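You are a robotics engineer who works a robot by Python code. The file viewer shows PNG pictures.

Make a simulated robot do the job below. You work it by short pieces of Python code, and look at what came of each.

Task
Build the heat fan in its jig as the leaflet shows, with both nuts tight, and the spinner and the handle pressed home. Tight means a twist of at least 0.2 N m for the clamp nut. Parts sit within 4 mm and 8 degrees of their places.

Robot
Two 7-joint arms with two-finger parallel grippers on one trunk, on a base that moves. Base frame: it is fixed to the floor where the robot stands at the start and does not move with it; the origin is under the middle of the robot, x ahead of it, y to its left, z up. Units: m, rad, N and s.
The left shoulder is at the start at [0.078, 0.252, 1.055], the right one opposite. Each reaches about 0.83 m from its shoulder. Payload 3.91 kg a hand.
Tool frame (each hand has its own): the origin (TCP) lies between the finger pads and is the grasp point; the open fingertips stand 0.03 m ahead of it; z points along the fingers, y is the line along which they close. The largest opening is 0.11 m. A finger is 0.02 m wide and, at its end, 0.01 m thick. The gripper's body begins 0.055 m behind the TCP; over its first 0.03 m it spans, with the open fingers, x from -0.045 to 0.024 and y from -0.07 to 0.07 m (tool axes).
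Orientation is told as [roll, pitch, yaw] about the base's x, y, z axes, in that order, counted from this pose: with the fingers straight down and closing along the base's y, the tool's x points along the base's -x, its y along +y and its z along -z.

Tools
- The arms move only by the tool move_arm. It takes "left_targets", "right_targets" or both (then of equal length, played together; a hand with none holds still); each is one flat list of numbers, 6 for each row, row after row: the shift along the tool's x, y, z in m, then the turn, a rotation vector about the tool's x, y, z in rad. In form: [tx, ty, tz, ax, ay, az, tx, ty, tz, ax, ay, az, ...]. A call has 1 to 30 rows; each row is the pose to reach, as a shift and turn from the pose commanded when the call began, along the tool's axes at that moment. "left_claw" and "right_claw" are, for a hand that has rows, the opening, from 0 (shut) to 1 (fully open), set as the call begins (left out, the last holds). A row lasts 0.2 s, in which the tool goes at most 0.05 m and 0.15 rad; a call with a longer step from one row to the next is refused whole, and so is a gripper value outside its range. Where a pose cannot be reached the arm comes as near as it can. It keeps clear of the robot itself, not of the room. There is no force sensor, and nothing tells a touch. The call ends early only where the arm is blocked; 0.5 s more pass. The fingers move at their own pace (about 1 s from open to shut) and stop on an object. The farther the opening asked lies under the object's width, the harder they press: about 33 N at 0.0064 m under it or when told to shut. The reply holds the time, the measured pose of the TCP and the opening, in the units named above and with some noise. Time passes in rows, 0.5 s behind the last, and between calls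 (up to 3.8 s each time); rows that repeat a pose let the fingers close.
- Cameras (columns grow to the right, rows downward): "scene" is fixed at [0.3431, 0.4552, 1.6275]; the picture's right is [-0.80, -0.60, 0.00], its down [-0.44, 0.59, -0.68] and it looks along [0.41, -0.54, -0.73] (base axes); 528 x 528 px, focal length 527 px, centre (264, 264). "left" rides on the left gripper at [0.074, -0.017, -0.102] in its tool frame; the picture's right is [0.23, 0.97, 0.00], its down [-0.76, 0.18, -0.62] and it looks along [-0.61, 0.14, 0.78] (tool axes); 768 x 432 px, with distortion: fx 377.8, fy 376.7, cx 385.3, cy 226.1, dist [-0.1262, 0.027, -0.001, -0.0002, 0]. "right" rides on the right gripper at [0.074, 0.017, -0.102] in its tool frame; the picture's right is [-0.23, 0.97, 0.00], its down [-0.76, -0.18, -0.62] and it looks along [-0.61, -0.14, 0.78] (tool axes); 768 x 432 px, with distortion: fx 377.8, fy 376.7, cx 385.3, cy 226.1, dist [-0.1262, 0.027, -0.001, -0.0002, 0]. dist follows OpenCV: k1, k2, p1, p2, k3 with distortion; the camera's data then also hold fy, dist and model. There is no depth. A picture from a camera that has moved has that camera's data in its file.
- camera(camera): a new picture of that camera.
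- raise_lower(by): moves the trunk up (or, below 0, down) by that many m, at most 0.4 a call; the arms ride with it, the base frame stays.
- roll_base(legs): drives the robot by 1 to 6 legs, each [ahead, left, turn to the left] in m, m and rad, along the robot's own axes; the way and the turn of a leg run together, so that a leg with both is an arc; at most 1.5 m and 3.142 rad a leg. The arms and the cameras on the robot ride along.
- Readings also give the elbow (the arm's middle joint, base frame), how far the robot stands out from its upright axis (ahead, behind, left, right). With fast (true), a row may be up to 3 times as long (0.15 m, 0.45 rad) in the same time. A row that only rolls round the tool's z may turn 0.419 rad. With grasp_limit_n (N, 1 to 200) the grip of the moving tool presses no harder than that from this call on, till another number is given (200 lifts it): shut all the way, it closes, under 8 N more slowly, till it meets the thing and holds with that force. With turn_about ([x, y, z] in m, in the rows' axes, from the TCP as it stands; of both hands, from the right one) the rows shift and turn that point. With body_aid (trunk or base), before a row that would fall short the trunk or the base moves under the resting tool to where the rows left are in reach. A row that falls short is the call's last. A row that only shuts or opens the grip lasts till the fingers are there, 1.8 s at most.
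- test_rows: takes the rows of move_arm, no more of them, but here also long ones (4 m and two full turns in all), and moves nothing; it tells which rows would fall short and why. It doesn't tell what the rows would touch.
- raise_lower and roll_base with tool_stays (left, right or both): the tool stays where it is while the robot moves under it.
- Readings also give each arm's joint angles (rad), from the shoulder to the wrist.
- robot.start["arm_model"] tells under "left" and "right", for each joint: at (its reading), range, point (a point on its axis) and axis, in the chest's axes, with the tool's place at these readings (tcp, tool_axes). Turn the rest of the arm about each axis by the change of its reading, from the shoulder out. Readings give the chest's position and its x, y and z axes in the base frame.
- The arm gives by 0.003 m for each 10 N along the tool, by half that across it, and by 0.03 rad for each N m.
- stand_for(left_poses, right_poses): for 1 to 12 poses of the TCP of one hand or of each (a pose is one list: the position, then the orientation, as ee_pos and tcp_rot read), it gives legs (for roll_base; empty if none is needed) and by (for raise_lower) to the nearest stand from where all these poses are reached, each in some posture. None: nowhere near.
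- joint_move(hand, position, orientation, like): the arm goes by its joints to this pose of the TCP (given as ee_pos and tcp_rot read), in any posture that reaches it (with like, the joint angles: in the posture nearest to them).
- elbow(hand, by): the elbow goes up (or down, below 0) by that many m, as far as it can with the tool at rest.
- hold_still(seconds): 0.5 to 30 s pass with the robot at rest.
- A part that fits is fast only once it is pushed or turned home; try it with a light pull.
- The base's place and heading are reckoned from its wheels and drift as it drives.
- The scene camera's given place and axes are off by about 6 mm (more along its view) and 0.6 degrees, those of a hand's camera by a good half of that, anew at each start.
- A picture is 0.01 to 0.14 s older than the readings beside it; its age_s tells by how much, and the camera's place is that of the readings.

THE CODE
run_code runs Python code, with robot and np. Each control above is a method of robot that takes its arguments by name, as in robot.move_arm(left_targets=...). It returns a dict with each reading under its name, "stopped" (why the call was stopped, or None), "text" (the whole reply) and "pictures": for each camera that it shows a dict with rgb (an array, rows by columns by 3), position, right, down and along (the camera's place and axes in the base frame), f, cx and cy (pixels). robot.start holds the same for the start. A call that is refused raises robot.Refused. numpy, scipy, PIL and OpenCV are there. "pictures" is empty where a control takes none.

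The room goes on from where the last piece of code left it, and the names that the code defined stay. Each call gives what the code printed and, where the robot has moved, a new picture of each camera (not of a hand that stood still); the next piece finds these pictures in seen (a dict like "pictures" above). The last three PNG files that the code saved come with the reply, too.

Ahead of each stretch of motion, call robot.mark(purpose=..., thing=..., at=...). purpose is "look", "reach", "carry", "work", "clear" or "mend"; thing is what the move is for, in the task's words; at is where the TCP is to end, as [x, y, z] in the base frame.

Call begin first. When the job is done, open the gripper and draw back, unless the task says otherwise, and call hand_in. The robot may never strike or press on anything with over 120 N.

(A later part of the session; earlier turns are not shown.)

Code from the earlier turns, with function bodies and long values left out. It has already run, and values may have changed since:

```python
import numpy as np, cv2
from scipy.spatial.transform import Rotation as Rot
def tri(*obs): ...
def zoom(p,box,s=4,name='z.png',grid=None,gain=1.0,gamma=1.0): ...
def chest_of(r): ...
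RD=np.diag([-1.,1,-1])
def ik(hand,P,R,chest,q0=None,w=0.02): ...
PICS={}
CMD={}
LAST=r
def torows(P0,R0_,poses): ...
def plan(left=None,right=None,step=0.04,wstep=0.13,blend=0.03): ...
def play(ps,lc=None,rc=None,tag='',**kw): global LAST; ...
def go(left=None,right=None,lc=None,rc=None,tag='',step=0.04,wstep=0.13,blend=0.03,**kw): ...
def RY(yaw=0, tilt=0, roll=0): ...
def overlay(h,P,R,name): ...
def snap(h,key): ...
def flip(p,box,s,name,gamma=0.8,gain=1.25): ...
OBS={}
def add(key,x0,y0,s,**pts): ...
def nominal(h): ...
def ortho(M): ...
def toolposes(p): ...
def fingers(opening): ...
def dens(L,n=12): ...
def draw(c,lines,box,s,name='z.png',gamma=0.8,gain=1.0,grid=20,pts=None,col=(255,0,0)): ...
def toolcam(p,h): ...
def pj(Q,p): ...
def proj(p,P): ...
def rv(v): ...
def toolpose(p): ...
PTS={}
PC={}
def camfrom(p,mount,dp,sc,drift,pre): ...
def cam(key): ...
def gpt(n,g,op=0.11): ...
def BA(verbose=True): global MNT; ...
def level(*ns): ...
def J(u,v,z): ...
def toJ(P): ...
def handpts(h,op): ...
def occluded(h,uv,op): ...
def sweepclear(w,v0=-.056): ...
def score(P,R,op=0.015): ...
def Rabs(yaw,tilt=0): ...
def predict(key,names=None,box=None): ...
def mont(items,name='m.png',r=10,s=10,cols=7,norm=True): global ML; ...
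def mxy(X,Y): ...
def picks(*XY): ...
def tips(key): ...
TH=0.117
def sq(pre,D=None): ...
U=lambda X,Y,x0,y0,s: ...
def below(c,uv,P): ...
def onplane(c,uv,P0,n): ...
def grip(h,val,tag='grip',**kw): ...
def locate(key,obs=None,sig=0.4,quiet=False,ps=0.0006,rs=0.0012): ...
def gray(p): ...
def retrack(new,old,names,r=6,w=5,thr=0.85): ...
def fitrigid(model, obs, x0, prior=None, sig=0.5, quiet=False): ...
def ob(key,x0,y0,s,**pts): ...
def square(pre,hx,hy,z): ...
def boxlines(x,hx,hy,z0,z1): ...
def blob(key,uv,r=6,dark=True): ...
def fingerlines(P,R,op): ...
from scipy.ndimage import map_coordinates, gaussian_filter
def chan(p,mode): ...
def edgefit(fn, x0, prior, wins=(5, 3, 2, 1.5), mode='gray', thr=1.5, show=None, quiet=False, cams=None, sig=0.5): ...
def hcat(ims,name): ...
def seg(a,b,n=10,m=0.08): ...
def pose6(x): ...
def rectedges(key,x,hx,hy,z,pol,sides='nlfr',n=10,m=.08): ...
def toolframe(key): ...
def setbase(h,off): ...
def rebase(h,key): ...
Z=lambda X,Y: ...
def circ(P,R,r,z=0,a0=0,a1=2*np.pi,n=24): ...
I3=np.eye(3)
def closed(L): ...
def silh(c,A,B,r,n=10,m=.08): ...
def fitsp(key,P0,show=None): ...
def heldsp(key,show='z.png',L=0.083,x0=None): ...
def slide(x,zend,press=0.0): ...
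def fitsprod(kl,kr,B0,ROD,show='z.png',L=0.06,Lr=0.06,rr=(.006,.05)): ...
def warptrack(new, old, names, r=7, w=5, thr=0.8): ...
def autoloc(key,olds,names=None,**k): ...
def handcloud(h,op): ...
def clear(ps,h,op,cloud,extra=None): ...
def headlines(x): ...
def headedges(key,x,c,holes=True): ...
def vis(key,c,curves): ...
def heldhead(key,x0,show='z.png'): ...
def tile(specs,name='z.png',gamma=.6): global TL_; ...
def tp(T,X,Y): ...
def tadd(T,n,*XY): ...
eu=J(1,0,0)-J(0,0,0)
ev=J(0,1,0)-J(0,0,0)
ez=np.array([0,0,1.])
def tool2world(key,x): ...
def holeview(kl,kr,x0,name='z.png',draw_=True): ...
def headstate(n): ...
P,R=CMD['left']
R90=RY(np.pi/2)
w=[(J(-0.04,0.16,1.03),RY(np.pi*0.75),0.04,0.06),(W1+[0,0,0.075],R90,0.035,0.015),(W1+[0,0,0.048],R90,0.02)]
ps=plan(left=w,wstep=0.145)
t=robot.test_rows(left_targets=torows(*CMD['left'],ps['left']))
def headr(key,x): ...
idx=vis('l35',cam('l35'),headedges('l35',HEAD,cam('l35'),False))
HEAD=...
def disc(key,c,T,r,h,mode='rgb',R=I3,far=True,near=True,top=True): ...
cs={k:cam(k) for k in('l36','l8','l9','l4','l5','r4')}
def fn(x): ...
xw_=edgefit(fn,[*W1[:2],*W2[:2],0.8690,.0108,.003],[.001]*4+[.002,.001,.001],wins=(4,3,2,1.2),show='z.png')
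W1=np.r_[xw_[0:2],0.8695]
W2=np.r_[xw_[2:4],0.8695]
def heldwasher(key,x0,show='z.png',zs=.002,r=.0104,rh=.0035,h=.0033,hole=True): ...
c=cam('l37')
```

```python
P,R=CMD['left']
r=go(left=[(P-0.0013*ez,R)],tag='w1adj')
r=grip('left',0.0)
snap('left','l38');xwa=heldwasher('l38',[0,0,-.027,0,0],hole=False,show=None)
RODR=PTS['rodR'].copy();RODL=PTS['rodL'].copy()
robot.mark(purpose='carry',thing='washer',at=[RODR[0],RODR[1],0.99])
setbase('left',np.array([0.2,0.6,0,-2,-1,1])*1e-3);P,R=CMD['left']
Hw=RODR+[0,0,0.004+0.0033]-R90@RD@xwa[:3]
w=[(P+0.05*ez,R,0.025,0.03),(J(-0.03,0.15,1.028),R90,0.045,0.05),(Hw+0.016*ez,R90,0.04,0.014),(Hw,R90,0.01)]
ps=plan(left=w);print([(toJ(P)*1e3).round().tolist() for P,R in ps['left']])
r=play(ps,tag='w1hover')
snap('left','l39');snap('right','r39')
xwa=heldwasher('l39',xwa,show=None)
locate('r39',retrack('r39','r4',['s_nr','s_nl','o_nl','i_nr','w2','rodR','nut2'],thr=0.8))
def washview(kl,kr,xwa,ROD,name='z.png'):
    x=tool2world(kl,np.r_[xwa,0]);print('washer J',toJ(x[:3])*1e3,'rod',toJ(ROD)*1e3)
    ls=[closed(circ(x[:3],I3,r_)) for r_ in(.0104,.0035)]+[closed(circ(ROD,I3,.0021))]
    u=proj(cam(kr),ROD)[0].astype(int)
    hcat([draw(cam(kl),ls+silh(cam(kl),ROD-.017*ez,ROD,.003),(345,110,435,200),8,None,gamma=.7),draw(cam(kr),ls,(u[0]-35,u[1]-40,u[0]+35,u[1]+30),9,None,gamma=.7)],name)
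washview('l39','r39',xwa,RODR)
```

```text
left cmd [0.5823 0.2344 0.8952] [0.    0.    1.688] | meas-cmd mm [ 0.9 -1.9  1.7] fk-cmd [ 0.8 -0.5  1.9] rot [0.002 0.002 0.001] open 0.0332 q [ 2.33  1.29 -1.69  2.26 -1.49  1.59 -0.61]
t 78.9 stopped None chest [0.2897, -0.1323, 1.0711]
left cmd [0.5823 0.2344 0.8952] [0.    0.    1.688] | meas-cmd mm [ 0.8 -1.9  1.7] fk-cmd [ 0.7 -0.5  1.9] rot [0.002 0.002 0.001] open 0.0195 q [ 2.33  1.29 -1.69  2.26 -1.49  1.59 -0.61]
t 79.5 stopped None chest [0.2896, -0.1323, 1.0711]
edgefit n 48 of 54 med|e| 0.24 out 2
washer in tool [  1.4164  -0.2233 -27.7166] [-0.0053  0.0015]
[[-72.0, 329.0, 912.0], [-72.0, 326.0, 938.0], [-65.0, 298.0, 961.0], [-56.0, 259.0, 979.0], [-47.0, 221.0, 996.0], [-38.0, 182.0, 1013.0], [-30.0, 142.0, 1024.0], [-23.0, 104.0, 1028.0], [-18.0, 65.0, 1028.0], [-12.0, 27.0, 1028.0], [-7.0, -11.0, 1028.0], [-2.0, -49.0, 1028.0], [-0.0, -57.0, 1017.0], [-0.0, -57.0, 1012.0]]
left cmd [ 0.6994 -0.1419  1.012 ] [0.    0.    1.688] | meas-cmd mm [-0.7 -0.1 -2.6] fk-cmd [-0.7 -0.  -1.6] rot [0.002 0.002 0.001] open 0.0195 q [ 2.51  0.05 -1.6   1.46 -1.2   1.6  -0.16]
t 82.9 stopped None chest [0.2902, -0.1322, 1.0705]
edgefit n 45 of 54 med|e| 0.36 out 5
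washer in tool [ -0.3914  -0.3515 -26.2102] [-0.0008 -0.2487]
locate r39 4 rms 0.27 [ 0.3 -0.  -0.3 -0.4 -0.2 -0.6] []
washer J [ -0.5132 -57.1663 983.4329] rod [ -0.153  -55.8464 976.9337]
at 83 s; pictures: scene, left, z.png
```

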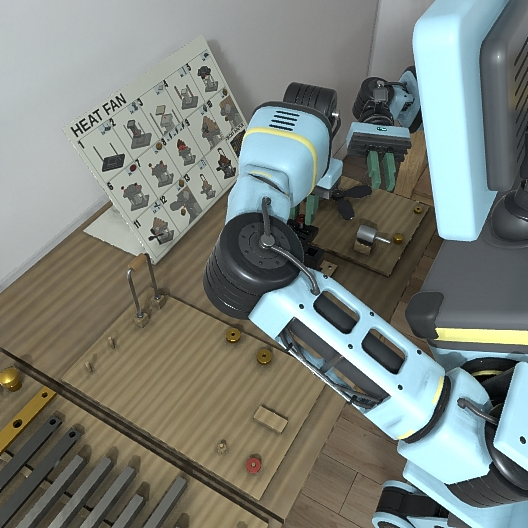

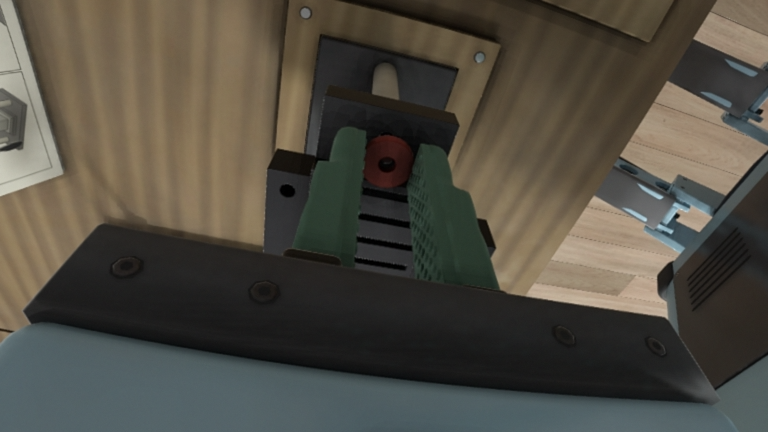

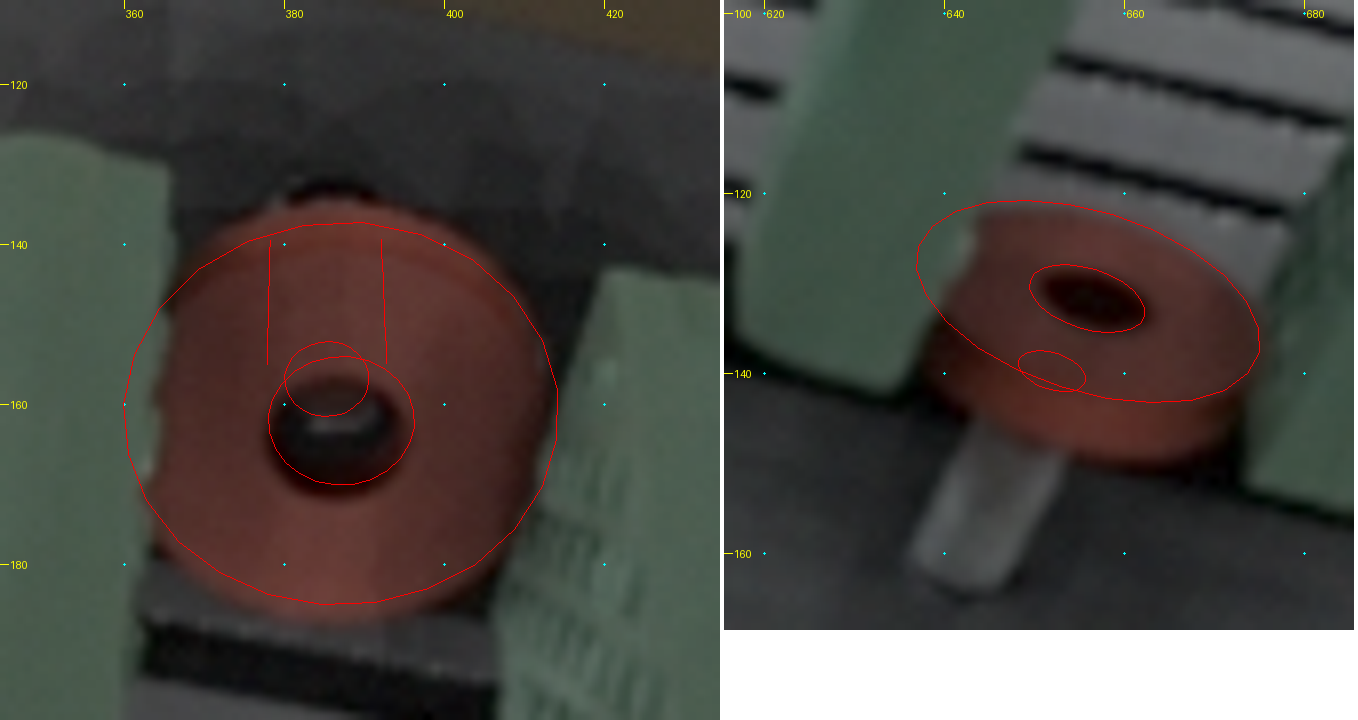

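```python
autoloc('l39',['l1','r1','r4','l16','l24'],['s_nr','s_fr','i_nr','i_fr','o_nr','o_fr'])
def redhole(key,uv,r):
    g=chan(PICS[key],'gray');a=PICS[key]['rgb'][...,0].astype(np.float32);a=gaussian_filter(a,.7);uv=np.array(uv,float)
    for _ in range(5):
        T=cv2.getRectSubPix(a,(2*r+1,2*r+1),tuple(map(float,uv)));yy,xx=np.mgrid[-r:r+1,-r:r+1];m=xx**2+yy**2<=r*r
        hi=np.median(T[m&(xx**2+yy**2>(r-1.5)**2)]);lo=np.percentile(T[m],8);w=np.clip((0.7*hi+0.3*lo-T)/(0.3*(hi-lo)),0,1)*m
        uv=uv+[(w*xx).sum()/w.sum(),(w*yy).sum()/w.sum()]
    return uv
def washfit(kl,kr,T0,show='z.png',r=.0104,rh=.0034,h=.0033,ty=np.pi/2):
    cl,cr=cam(kl),cam(kr)
    def fn(x):
        R=Rot.from_euler('xyz',[x[3],x[4],TH+ty]).as_matrix();T=x[:3]
        return [(kl,circ(T,R,r,0,-0.8,0.8,12),0,'red'),(kl,circ(T,R,r,-x[5],np.pi-0.8,np.pi+0.8,12),0,'red'),(kl,circ(T,R,rh,0,-1.4,1.4,10),0,'R'),(kl,circ(T,R,rh,0,np.pi-1.2,np.pi+1.2,10),0,'R'),
                (kr,circ(T,R,r,0,-0.9,0.4,10),0,'red'),(kr,circ(T,R,r,-x[5],np.pi-0.7,np.pi+0.6,10),0,'red'),(kr,circ(T,R,rh,0,n=14),0,'R')]
    x=edgefit(fn,[*T0,0,0,h],[.002,.002,.002,.015,.015,.0005],wins=(3,2,1.5),show=show);print('washer top J',toJ(x[:3])*1e3,x[3:]);return x
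_chan=chan
def chan(p,mode): return gaussian_filter(p['rgb'][...,0].astype(np.float32),.6) if mode=='R' else _chan(p,mode)
u=proj(cam('r39'),RODR)[0].astype(int)
X,e=tri((cam('l39'),(386.4,164.1)),(cam('r39'),redhole('r39',U(369,299,u[0]-35,u[1]-40,9),9)));print(toJ(X)*1e3,e)
x=washfit('l39','r39',X);c=cam('l39');print('in tool',RD@c['R'].T@(x[:3]-c['P'])*1e3)
```

```text
l39 ['i_nr', 'o_nr', 'i_fr', 's_nr', 's_fr']
locate l39 5 rms 0.33 [ 0.7 -0.3 -0.1 -0.2 -0.4  0.3] []
[  0.1706 -56.3586 982.7374] [0.0, 0.0]
edgefit n 78 of 78 med|e| 0.19 out 3
washer top J [  0.1455 -56.3572 982.954 ] [0.0386 0.0117 0.005 ]
in tool [  0.8102  -0.3358 -26.5983]
at 83 s; pictures: z.png
```

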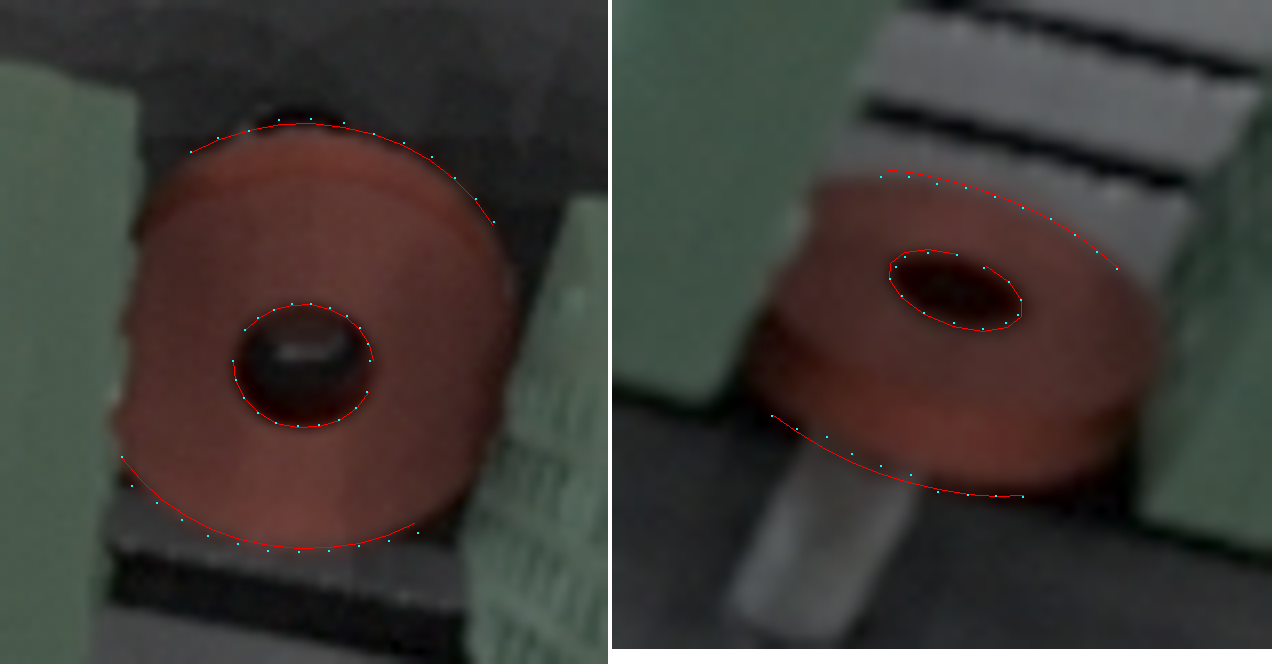

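```python
P,R=CMD['left'];d=RODR-x[:3];d[2]=0
r=go(left=[(P+d-0.0005*ez,R,.003,0),(P+d-0.006*ez,R,.004,0),(P+d-0.0192*ez,R,.006,0)],tag='w1seat')
snap('left','l40');snap('right','r40')
locate('r40',retrack('r40','r4',['s_nr','s_nl','o_nl','i_nr','w2','nut2'],thr=0.8))
autoloc('l40',['l39','l1','r1','r4'],['s_nr','s_fr','i_nr','i_fr','o_nr','o_fr'])
c=cam('l40');xwa=np.array([.0008,-.0003,-.0266]);T=c['P']+c['R']@RD@xwa;print('washer top',toJ(T)*1e3)
def washview2(kl,kr,T,ROD,name='z.png'):
    ls=[closed(circ(T,I3,.0104)),closed(circ(T,I3,.0104,-.004)),closed(circ(ROD,I3,.0021))];u=proj(cam(kr),T)[0].astype(int)
    hcat([draw(cam(kl),ls,(345,120,435,210),7,None,gamma=.6),draw(cam(kr),ls,(u[0]-35,u[1]-35,u[0]+35,u[1]+35),9,None,gamma=.6)],name)
washview2('l40','r40',T,RODR)
```

```text
left cmd [ 0.6991 -0.1414  0.9928] [0.    0.    1.688] | meas-cmd mm [ 1.2 -0.6 -1.2] fk-cmd [ 0.1 -0.3  0.5] rot [0.002 0.001 0.001] open 0.0195 q [ 2.48  0.06 -1.62  1.48 -1.22  1.58 -0.15]
t 84.1 stopped None chest [0.2902, -0.1321, 1.0705]
locate r40 4 rms 0.18 [ 0.2  0.  -0.2 -0.4 -0.1 -0.7] []
l40 ['s_nr', 's_fr', 'i_nr', 'i_fr', 'o_nr']
locate l40 5 rms 0.42 [-0.2 -0.6 -0.4 -0.2  0.1  0.2] []
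washer top [ -0.1012 -56.7999 965.6253]
at 84 s; pictures: scene, left, z.png
```

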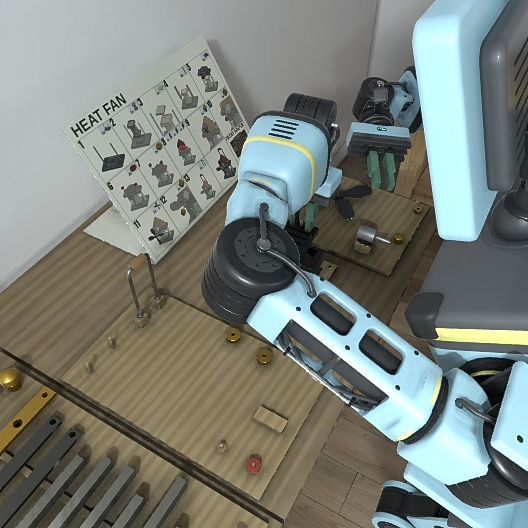

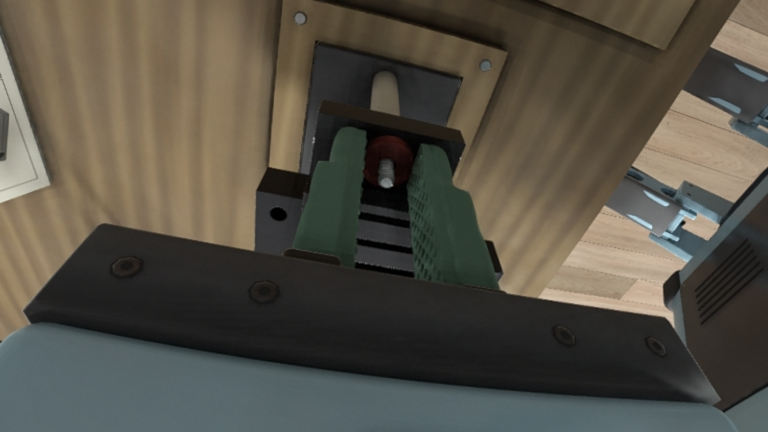

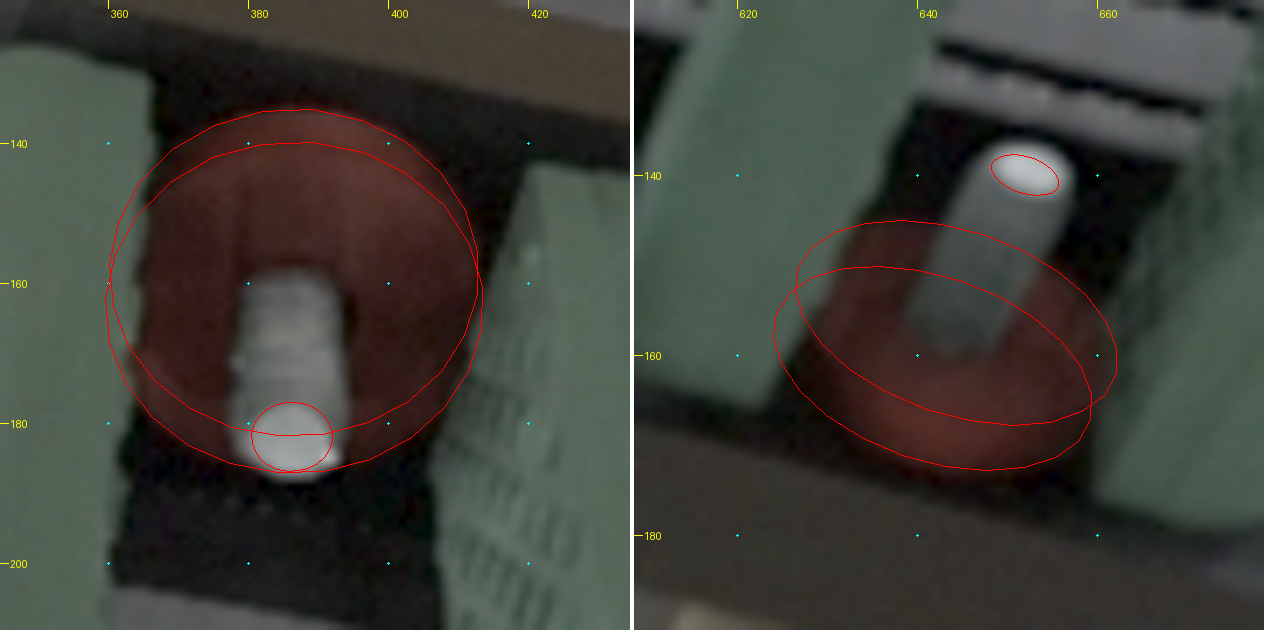

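```python
P,R=CMD['left']
r=play({'left':[(P+0.0006*ev,R),(P+0.0012*ev,R)]},tag='w1centre')
def washstate(n,ROD):
    kl,kr='l%d'%n,'r%d'%n;snap('left',kl);snap('right',kr)
    locate(kr,retrack(kr,'r4',['s_nr','s_nl','o_nl','i_nr','w2','nut2'],thr=0.8),quiet=True)
    autoloc(kl,['l39','l1','r1','r4'],['s_nr','s_fr','i_nr','i_fr','o_nr','o_fr','s_nl','s_fl'])
    c=cam(kl);T=c['P']+c['R']@RD@xwa;print('washer top',toJ(T)*1e3);washview2(kl,kr,T,ROD);return T
T=washstate(41,RODR)
```

```text
left cmd [ 0.6989 -0.1403  0.9928] [0.    0.    1.688] | meas-cmd mm [-0.3 -1.5 -2.8] fk-cmd [ 0.1 -0.6 -0.2] rot [0.002 0.002 0.001] open 0.0195 q [ 2.48  0.06 -1.62  1.49 -1.22  1.58 -0.15]
t 84.7 stopped None chest [0.2902, -0.1322, 1.0705]
l41 ['s_nr', 's_fr', 'i_nr', 'i_fr', 'o_nr']
locate l41 5 rms 0.45 [ 0.4 -0.2 -0.1 -0.1 -0.2  0.3] [('o_nr', [0.9, -0.5])]
washer top [  0.1085 -55.719  965.0492]
at 85 s; pictures: scene, z.png
```

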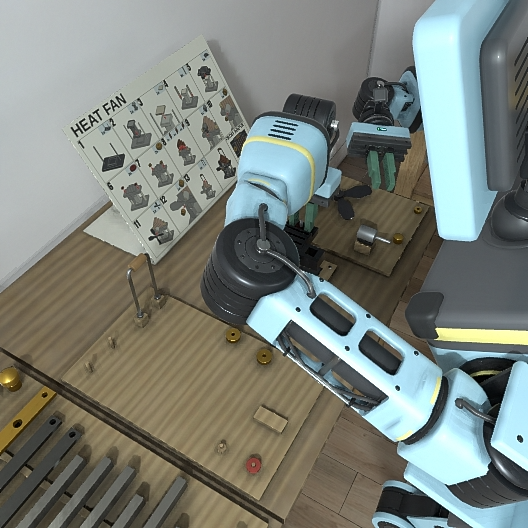

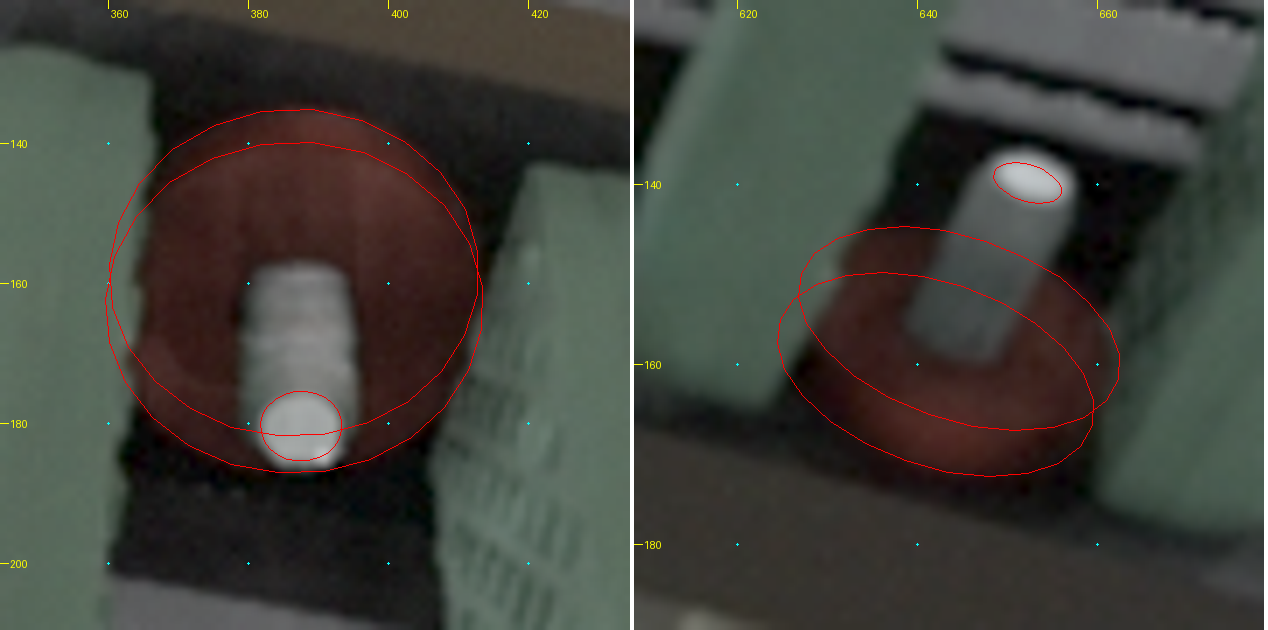

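```python
robot.mark(purpose='clear',thing='washer',at=[RODR[0],RODR[1],1.025])
r=grip('left',0.29)
robot.mark(purpose='reach',thing='second washer',at=[W2[0],W2[1],0.896])
setbase('left',np.array([0.0,1.3,-0.9,-3,0,1])*1e-3);P,R=CMD['left']
w=[(P+0.04*ez,R90,0.025,0.014),(J(-0.05,0.14,1.03),R90,0.045,0.06),(W2+0.07*ez,R90,0.04,0.018),(W2+0.0262*ez,R90,0.014)]
ps=plan(left=w);print([(toJ(P)*1e3).round().tolist() for P,R in ps['left']])
t=robot.test_rows(left_targets=torows(*CMD['left'],ps['left']));print(t['text'])
if 'every row' in t['text']:
    r=play(ps,tag='w2down')
    snap('left','l42');snap('right','r42')
    x=heldwasher('l42',[0,0,-.0265,0,0],hole=False,show='z2.png');c=cam('l42');print('by readings',RD@c['R'].T@(W2-c['P'])*1e3)
    locate('r42',retrack('r42','r4',['s_nr','s_nl','o_nl','i_nr','rodR'],thr=0.8))
    T=RODR*[1,1,0]+0.9637*ez;cr=cam('r42')
    hcat([draw(cr,[],(612,125,677,190),10,None,gamma=.6),draw(cr,[closed(circ(T,I3,.0102)),closed(circ(T,I3,.0102,-.004))]+headlines(HEAD),(612,125,677,190),10,None,gamma=.6)],'z.png')
```

```text
left cmd [ 0.6989 -0.1403  0.9928] [0.    0.    1.688] | meas-cmd mm [-0.3 -1.3 -2.9] fk-cmd [ 0.2 -0.5 -0.2] rot [0.002 0.002 0.001] open 0.032 q [ 2.48  0.06 -1.62  1.49 -1.22  1.58 -0.15]
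t 85.3 stopped None chest [0.2903, -0.1321, 1.0705]
[[-1.0, -55.0, 1006.0], [-2.0, -49.0, 1030.0], [-12.0, -9.0, 1031.0], [-23.0, 32.0, 1031.0], [-33.0, 73.0, 1031.0], [-44.0, 113.0, 1028.0], [-56.0, 151.0, 1021.0], [-68.0, 185.0, 1009.0], [-81.0, 217.0, 994.0], [-94.0, 248.0, 979.0], [-107.0, 280.0, 963.0], [-120.0, 312.0, 948.0], [-127.0, 330.0, 930.0], [-128.0, 331.0, 915.0], [-128.0, 331.0, 902.0], [-128.0, 331.0, 896.0]]
every row is in reach
left cmd [0.5277 0.2284 0.8957] [0.    0.    1.688] | meas-cmd mm [ 0.9  0.1 -1.3] fk-cmd [ 0.7 -1.3 -0.3] rot [0.002 0.004 0.001] open 0.032 q [ 2.35  1.42 -1.68  2.45 -1.47  1.61 -0.54]
t 88.9 stopped None chest [0.2913, -0.133, 1.068]
edgefit n 54 of 54 med|e| 0.13 out 1
washer in tool [  0.7807   0.191  -25.4423] [0.0009 0.0098]
by readings [  0.7561   0.7954 -25.5911]
locate r42 4 rms 0.24 [ 0.2  0.3 -0.5 -0.1 -0.1  0.2] []
at 89 s; pictures: scene, left, z2.png, z.png
```

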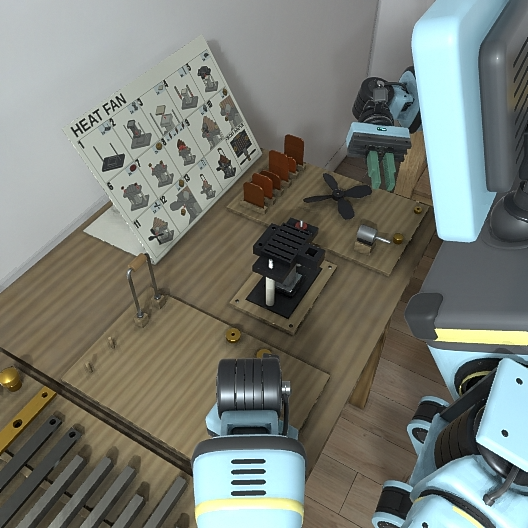

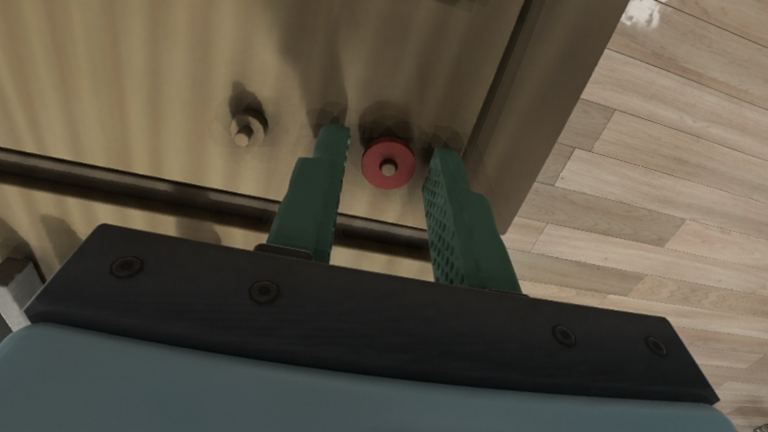

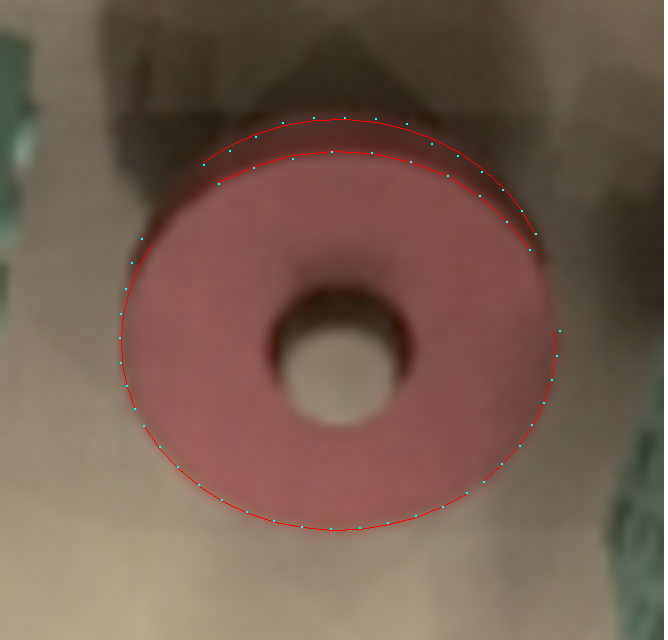

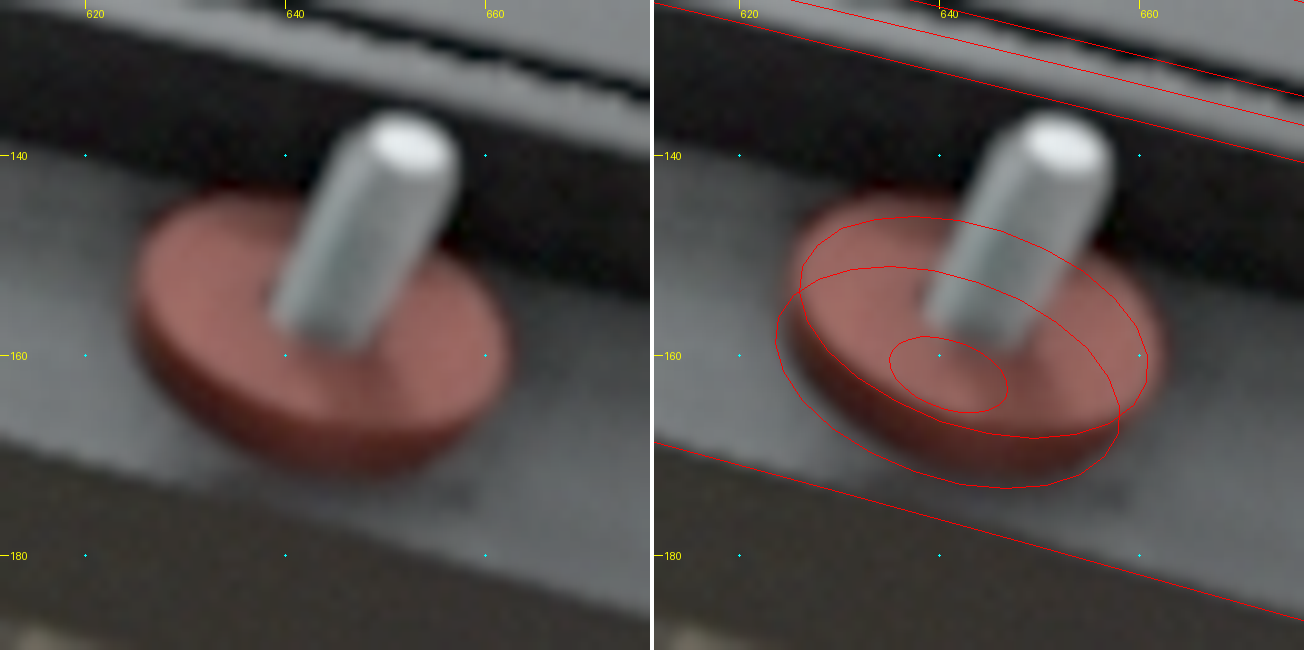

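```python
r=grip('left',0.0)
xwa=np.array([.0008,-.0002,-.0255])
robot.mark(purpose='carry',thing='second washer',at=[RODL[0],RODL[1],0.99])
setbase('left',np.array([0.0,0.4,-1.5,0,0,2])*1e-3);P,R=CMD['left']
Hw=RODL+[0,0,0.003+0.004]-R90@RD@xwa
w=[(P+0.05*ez,R,0.025,0.03),(J(-0.04,0.16,1.022),R90,0.045,0.04),(Hw+0.016*ez,R90,0.035,0.014),(Hw,R90,0.01)]
ps=plan(left=w);print([(toJ(P)*1e3).round().tolist() for P,R in ps['left']])
r=play(ps,tag='w2hover')
snap('left','l43');snap('right','r43')
locate('r43',retrack('r43','r4',['s_nr','s_nl','o_nl','i_nr','rodR'],thr=0.8))
c=cam('l43');T=c['P']+c['R']@RD@xwa;print('washer top',toJ(T)*1e3)
washview2('l43','r43',T,RODL)
draw(c,headlines(HEAD),(200,0,600,200),4,'z2.png',gamma=.55,pts={'rodR':RODR})
```

```text
left cmd [0.5277 0.2284 0.8957] [0.    0.    1.688] | meas-cmd mm [ 0.8  0.1 -1.3] fk-cmd [ 0.3 -1.4 -0.9] rot [0.002 0.004 0.001] open 0.0197 q [ 2.34  1.42 -1.68  2.45 -1.47  1.61 -0.54]
t 89.4 stopped None chest [0.2912, -0.133, 1.068]
[[-128.0, 330.0, 910.0], [-126.0, 327.0, 935.0], [-113.0, 301.0, 958.0], [-94.0, 265.0, 975.0], [-76.0, 229.0, 991.0], [-57.0, 193.0, 1007.0], [-40.0, 158.0, 1019.0], [-27.0, 125.0, 1023.0], [-15.0, 93.0, 1024.0], [-3.0, 62.0, 1025.0], [-0.0, 55.0, 1014.0], [-0.0, 55.0, 1009.0]]
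left cmd [ 0.6864 -0.0301  1.0094] [0.    0.    1.688] | meas-cmd mm [-0.6 -0.7 -1. ] fk-cmd [-1.3 -0.9 -1.1] rot [0.002 0.001 0.001] open 0.0197 q [ 2.51  0.38 -1.6   1.74 -1.21  1.62 -0.21]
t 92.2 stopped None chest [0.2892, -0.1334, 1.0702]
locate r43 3 rms 0.24 [ 0.5  0.4  0.1  0.  -0.3 -0.2] []
washer top [ -0.9727  56.1892 983.2318]
at 92 s; pictures: scene, left, z.png, z2.png
```

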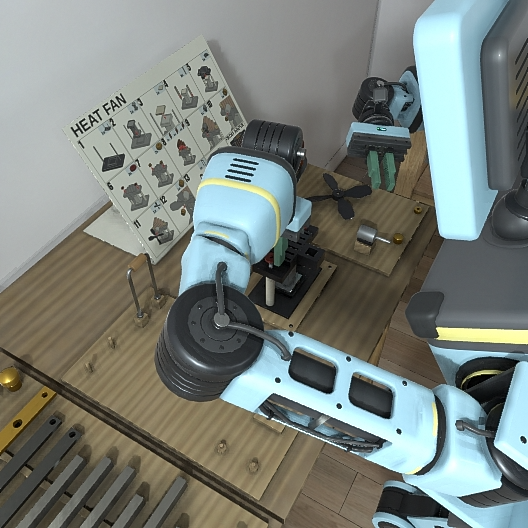

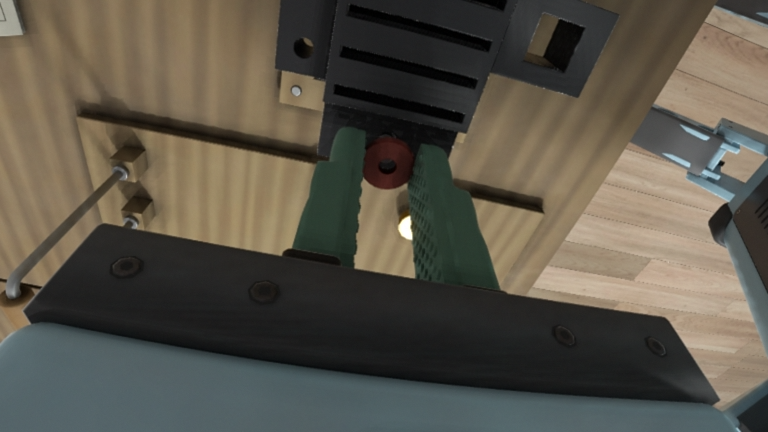

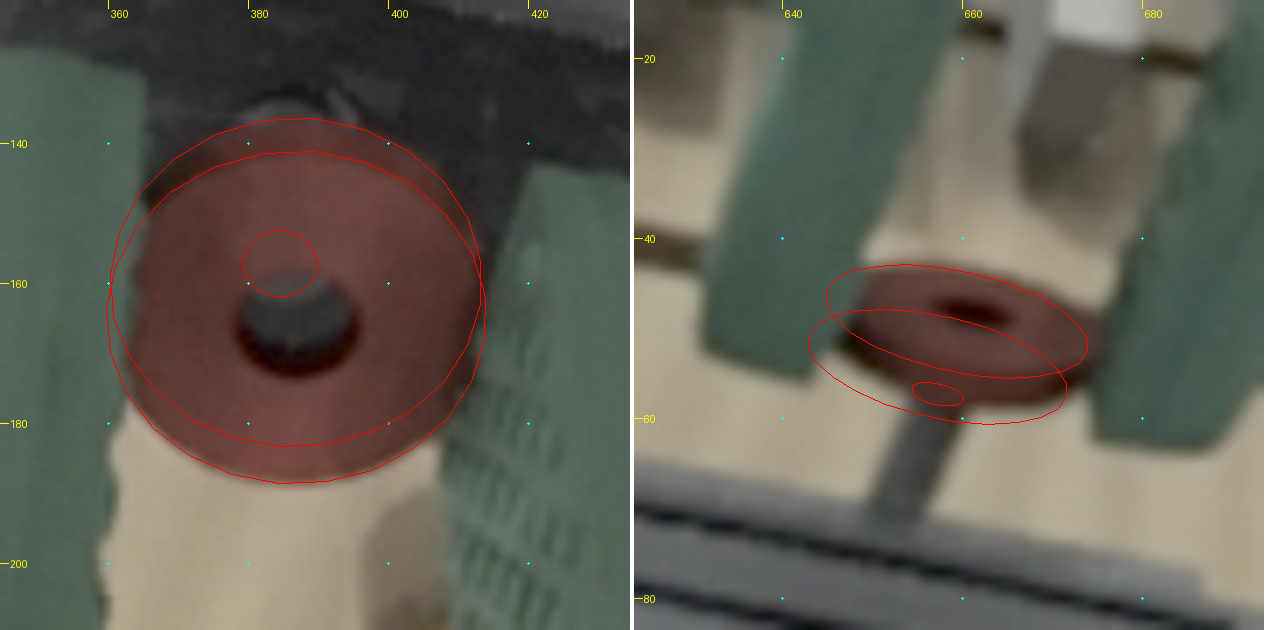

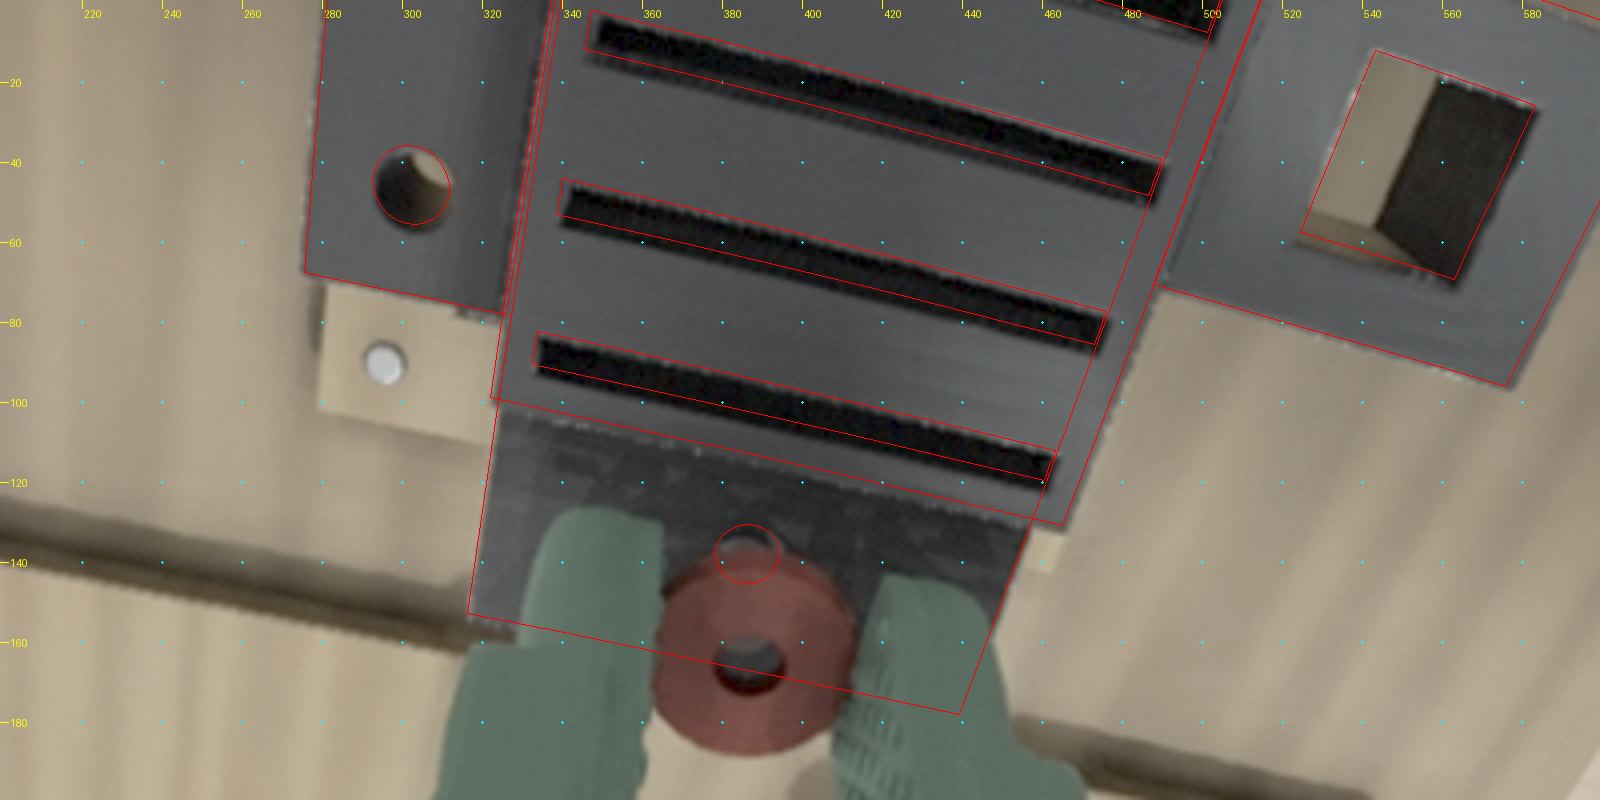

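```python
P,R=CMD['left'];d=0.0006*ev+0.0001*eu
r=go(left=[(P+d-0.001*ez,R,.003,0),(P+d-0.006*ez,R,.004,0),(P+d-0.0196*ez,R,.006,0)],tag='w2seat')
snap('left','l44');snap('right','r44')
locate('r44',retrack('r44','r4',['s_nr','s_nl','o_nl','i_nr','rodR'],thr=0.8))
def locatehead(key,show=None,holes=False,extra=None,quiet=False):
    c=cam(key);cv=headedges(key,HEAD,c,holes);idx=[i for i in vis(key,c,cv)]
    P0,R0h=pose6(HEAD)
    x=edgefit(lambda x:[headedges(key,x,c,holes)[i] for i in idx],HEAD,[.001,.001,.001,.002,.002,.002],mode='log',wins=(4,2.5,1.5),show=show,quiet=quiet)
    P1,R1=pose6(x);dR=R0h@R1.T;Pn=P0+dR@(c['P']-P1);Rn=dR@c['R'];Pt,Rt=toolpose(PICS[key])
    PC[key]=np.r_[Pn-Pt,Rot.from_matrix(Rn@Rt.T).as_rotvec()]
    if not quiet:print('locatehead',key,(PC[key]*1e3).round(1))
locatehead('l44');c=cam('l44');T=c['P']+c['R']@RD@xwa;print('washer top',toJ(T)*1e3)
washview2('l44','r44',T,RODL)
```

```text
left cmd [ 0.6865 -0.0295  0.9898] [0.    0.    1.688] | meas-cmd mm [-0.7  0.3  1.3] fk-cmd [-1.4 -0.7 -0.2] rot [0.001 0.001 0.001] open 0.0197 q [ 2.48  0.39 -1.62  1.77 -1.24  1.59 -0.2 ]
t 93.4 stopped None chest [0.2892, -0.1333, 1.0702]
locate r44 2 rms 0.22 [ 0.6  0.2  0.1  0.2 -0.3 -0.3] []
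edgefit n 66 of 72 med|e| 0.68 out 13
locatehead l44 [ 0.6 -0.1 -1.  -0.2 -1.   0.8]
washer top [ -0.1711  56.735  964.2251]
at 93 s; pictures: scene, left, z.png
```

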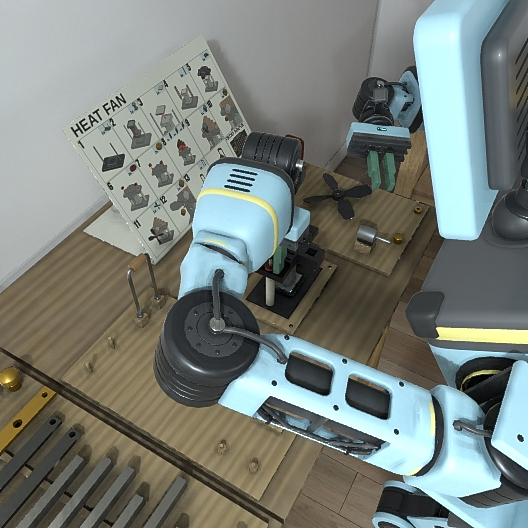

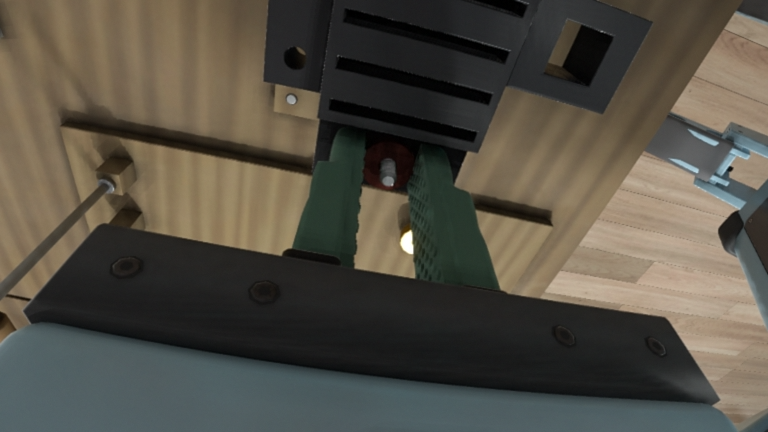

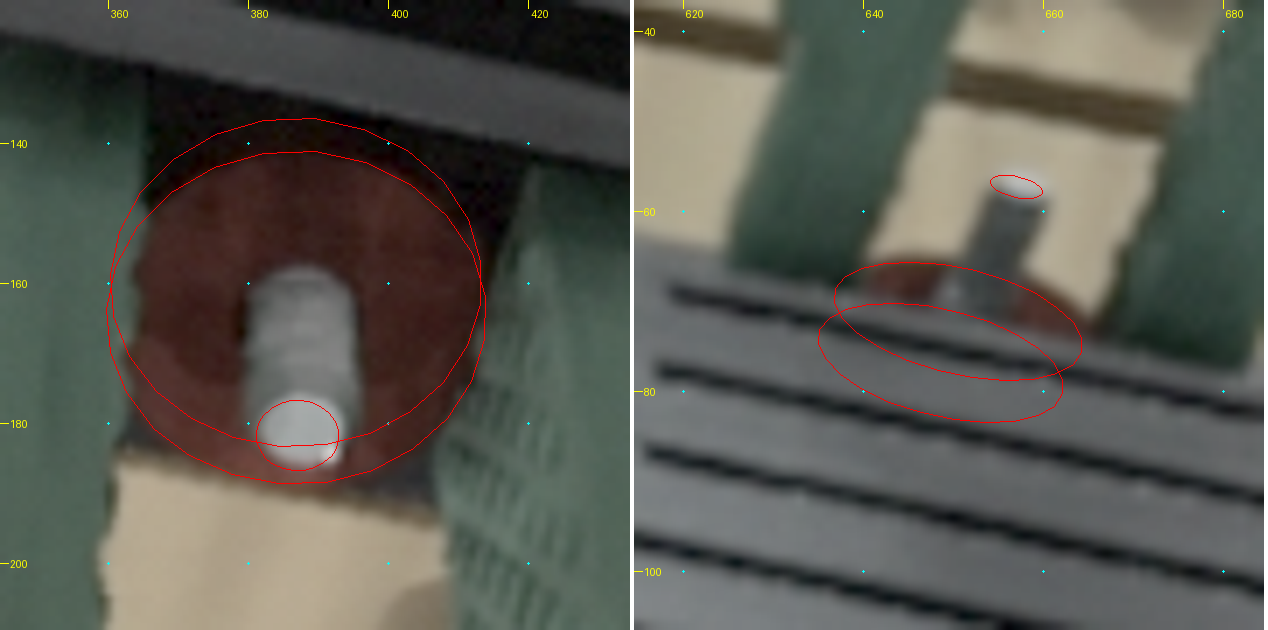

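```python
P,R=CMD['left']
r=play({'left':[(P-0.0007*ev-0.0004*eu-0.0004*ez,R),(P-0.0007*ev-0.0004*eu-0.0009*ez,R)]},tag='w2centre')
snap('left','l45');snap('right','r45');locatehead('l45');c=cam('l45');T=c['P']+c['R']@RD@xwa;print('washer top',toJ(T)*1e3)
locate('r45',retrack('r45','r4',['s_nr','s_nl','o_nl','i_nr','rodR'],thr=0.8))
washview2('l45','r45',T,RODL)
for n in('nut1','nut2'):
  for yaw in(180,215,250,270):
    q,e,er,mg,el=ik('left',PTS[n]+0.025*ez,RY(np.radians(yaw)),chest_of(LAST),np.r_[LAST['left_joint angles'][:6],np.radians(yaw)-2]);print(n,yaw,q.round(2),round(e,4),round(mg,2))
for n,Rd in(('R',RODR),('L',RODL)):
  for yaw in(-60,-45,0,250,270):
    q,e,er,mg,el=ik('left',Rd+0.03*ez,RY(np.radians(yaw)),chest_of(LAST),np.r_[LAST['left_joint angles'][:6],np.radians(yaw)-1.8]);print(n,yaw,q.round(2),round(e,4),round(mg,2))
```

```text
left cmd [ 0.6861 -0.0303  0.9889] [0.    0.    1.688] | meas-cmd mm [0.4 0.5 2. ] fk-cmd [-1.  -0.6  0.9] rot [0.002 0.    0.   ] open 0.0197 q [ 2.48  0.39 -1.62  1.77 -1.25  1.59 -0.2 ]
t 94.1 stopped None chest [0.2892, -0.1332, 1.0702]
edgefit n 64 of 72 med|e| 0.64 out 16
locatehead l45 [-0.2  0.6 -0.7 -0.2 -0.9  1. ]
washer top [ -0.1356  56.734  964.3392]
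locate r45 2 rms 0.22 [ 0.5  0.2  0.1  0.2 -0.3 -0.2] []
nut1 180 [ 2.35  0.66 -1.75  1.91 -1.42  1.47  1.22] 0.0 0.54
nut1 215 [ 2.35  0.66 -1.75  1.91 -1.42  1.47  1.83] 0.0 0.54
nut1 250 [ 2.37  0.66 -1.78  1.91 -1.41  1.45  2.44] 0.0 0.56
nut1 270 [ 2.52  0.62 -1.96  1.91 -1.33  1.33  2.76] 0.0 0.24
nut2 180 [ 2.36  0.76 -1.74  2.17 -1.44  1.47  1.38] 0.0 0.34
nut2 215 [ 2.37  0.76 -1.74  2.17 -1.44  1.47  2.  ] 0.0 0.34
nut2 250 [ 2.42  0.76 -1.8   2.17 -1.42  1.43  2.6 ] 0.0 0.34
nut2 270 [ 2.62  0.7  -2.03  2.17 -1.33  1.26  2.91] 0.0 0.09
R -60 [ 2.43  0.06 -1.52  1.47 -1.28  1.67 -2.76] 0.0 0.24
R -45 [ 2.49  0.06 -1.59  1.47 -1.22  1.61 -2.52] 0.0 0.4
R 0 [ 2.52  0.06 -1.63  1.47 -1.19  1.58 -1.74] 0.0 0.43
R 250 [ 2.58  0.05 -1.7   1.47 -1.12  1.52  2.59] 0.0 0.39
R 270 [ 2.75  0.01 -1.91  1.47 -0.91  1.36  2.84] 0.0 0.16
L -60 [ 2.42  0.38 -1.5   1.74 -1.28  1.69 -2.8 ] 0.0 0.2
L -45 [ 2.49  0.39 -1.59  1.74 -1.23  1.63 -2.56] 0.0 0.38
L 0 [ 2.53  0.38 -1.64  1.74 -1.2   1.59 -1.79] 0.0 0.42
L 250 [ 2.57  0.38 -1.69  1.74 -1.17  1.55  2.56] 0.0 0.4
L 270 [ 2.72  0.35 -1.87  1.74 -1.04  1.42  2.84] 0.0 0.17
at 94 s; pictures: scene, z.png
```

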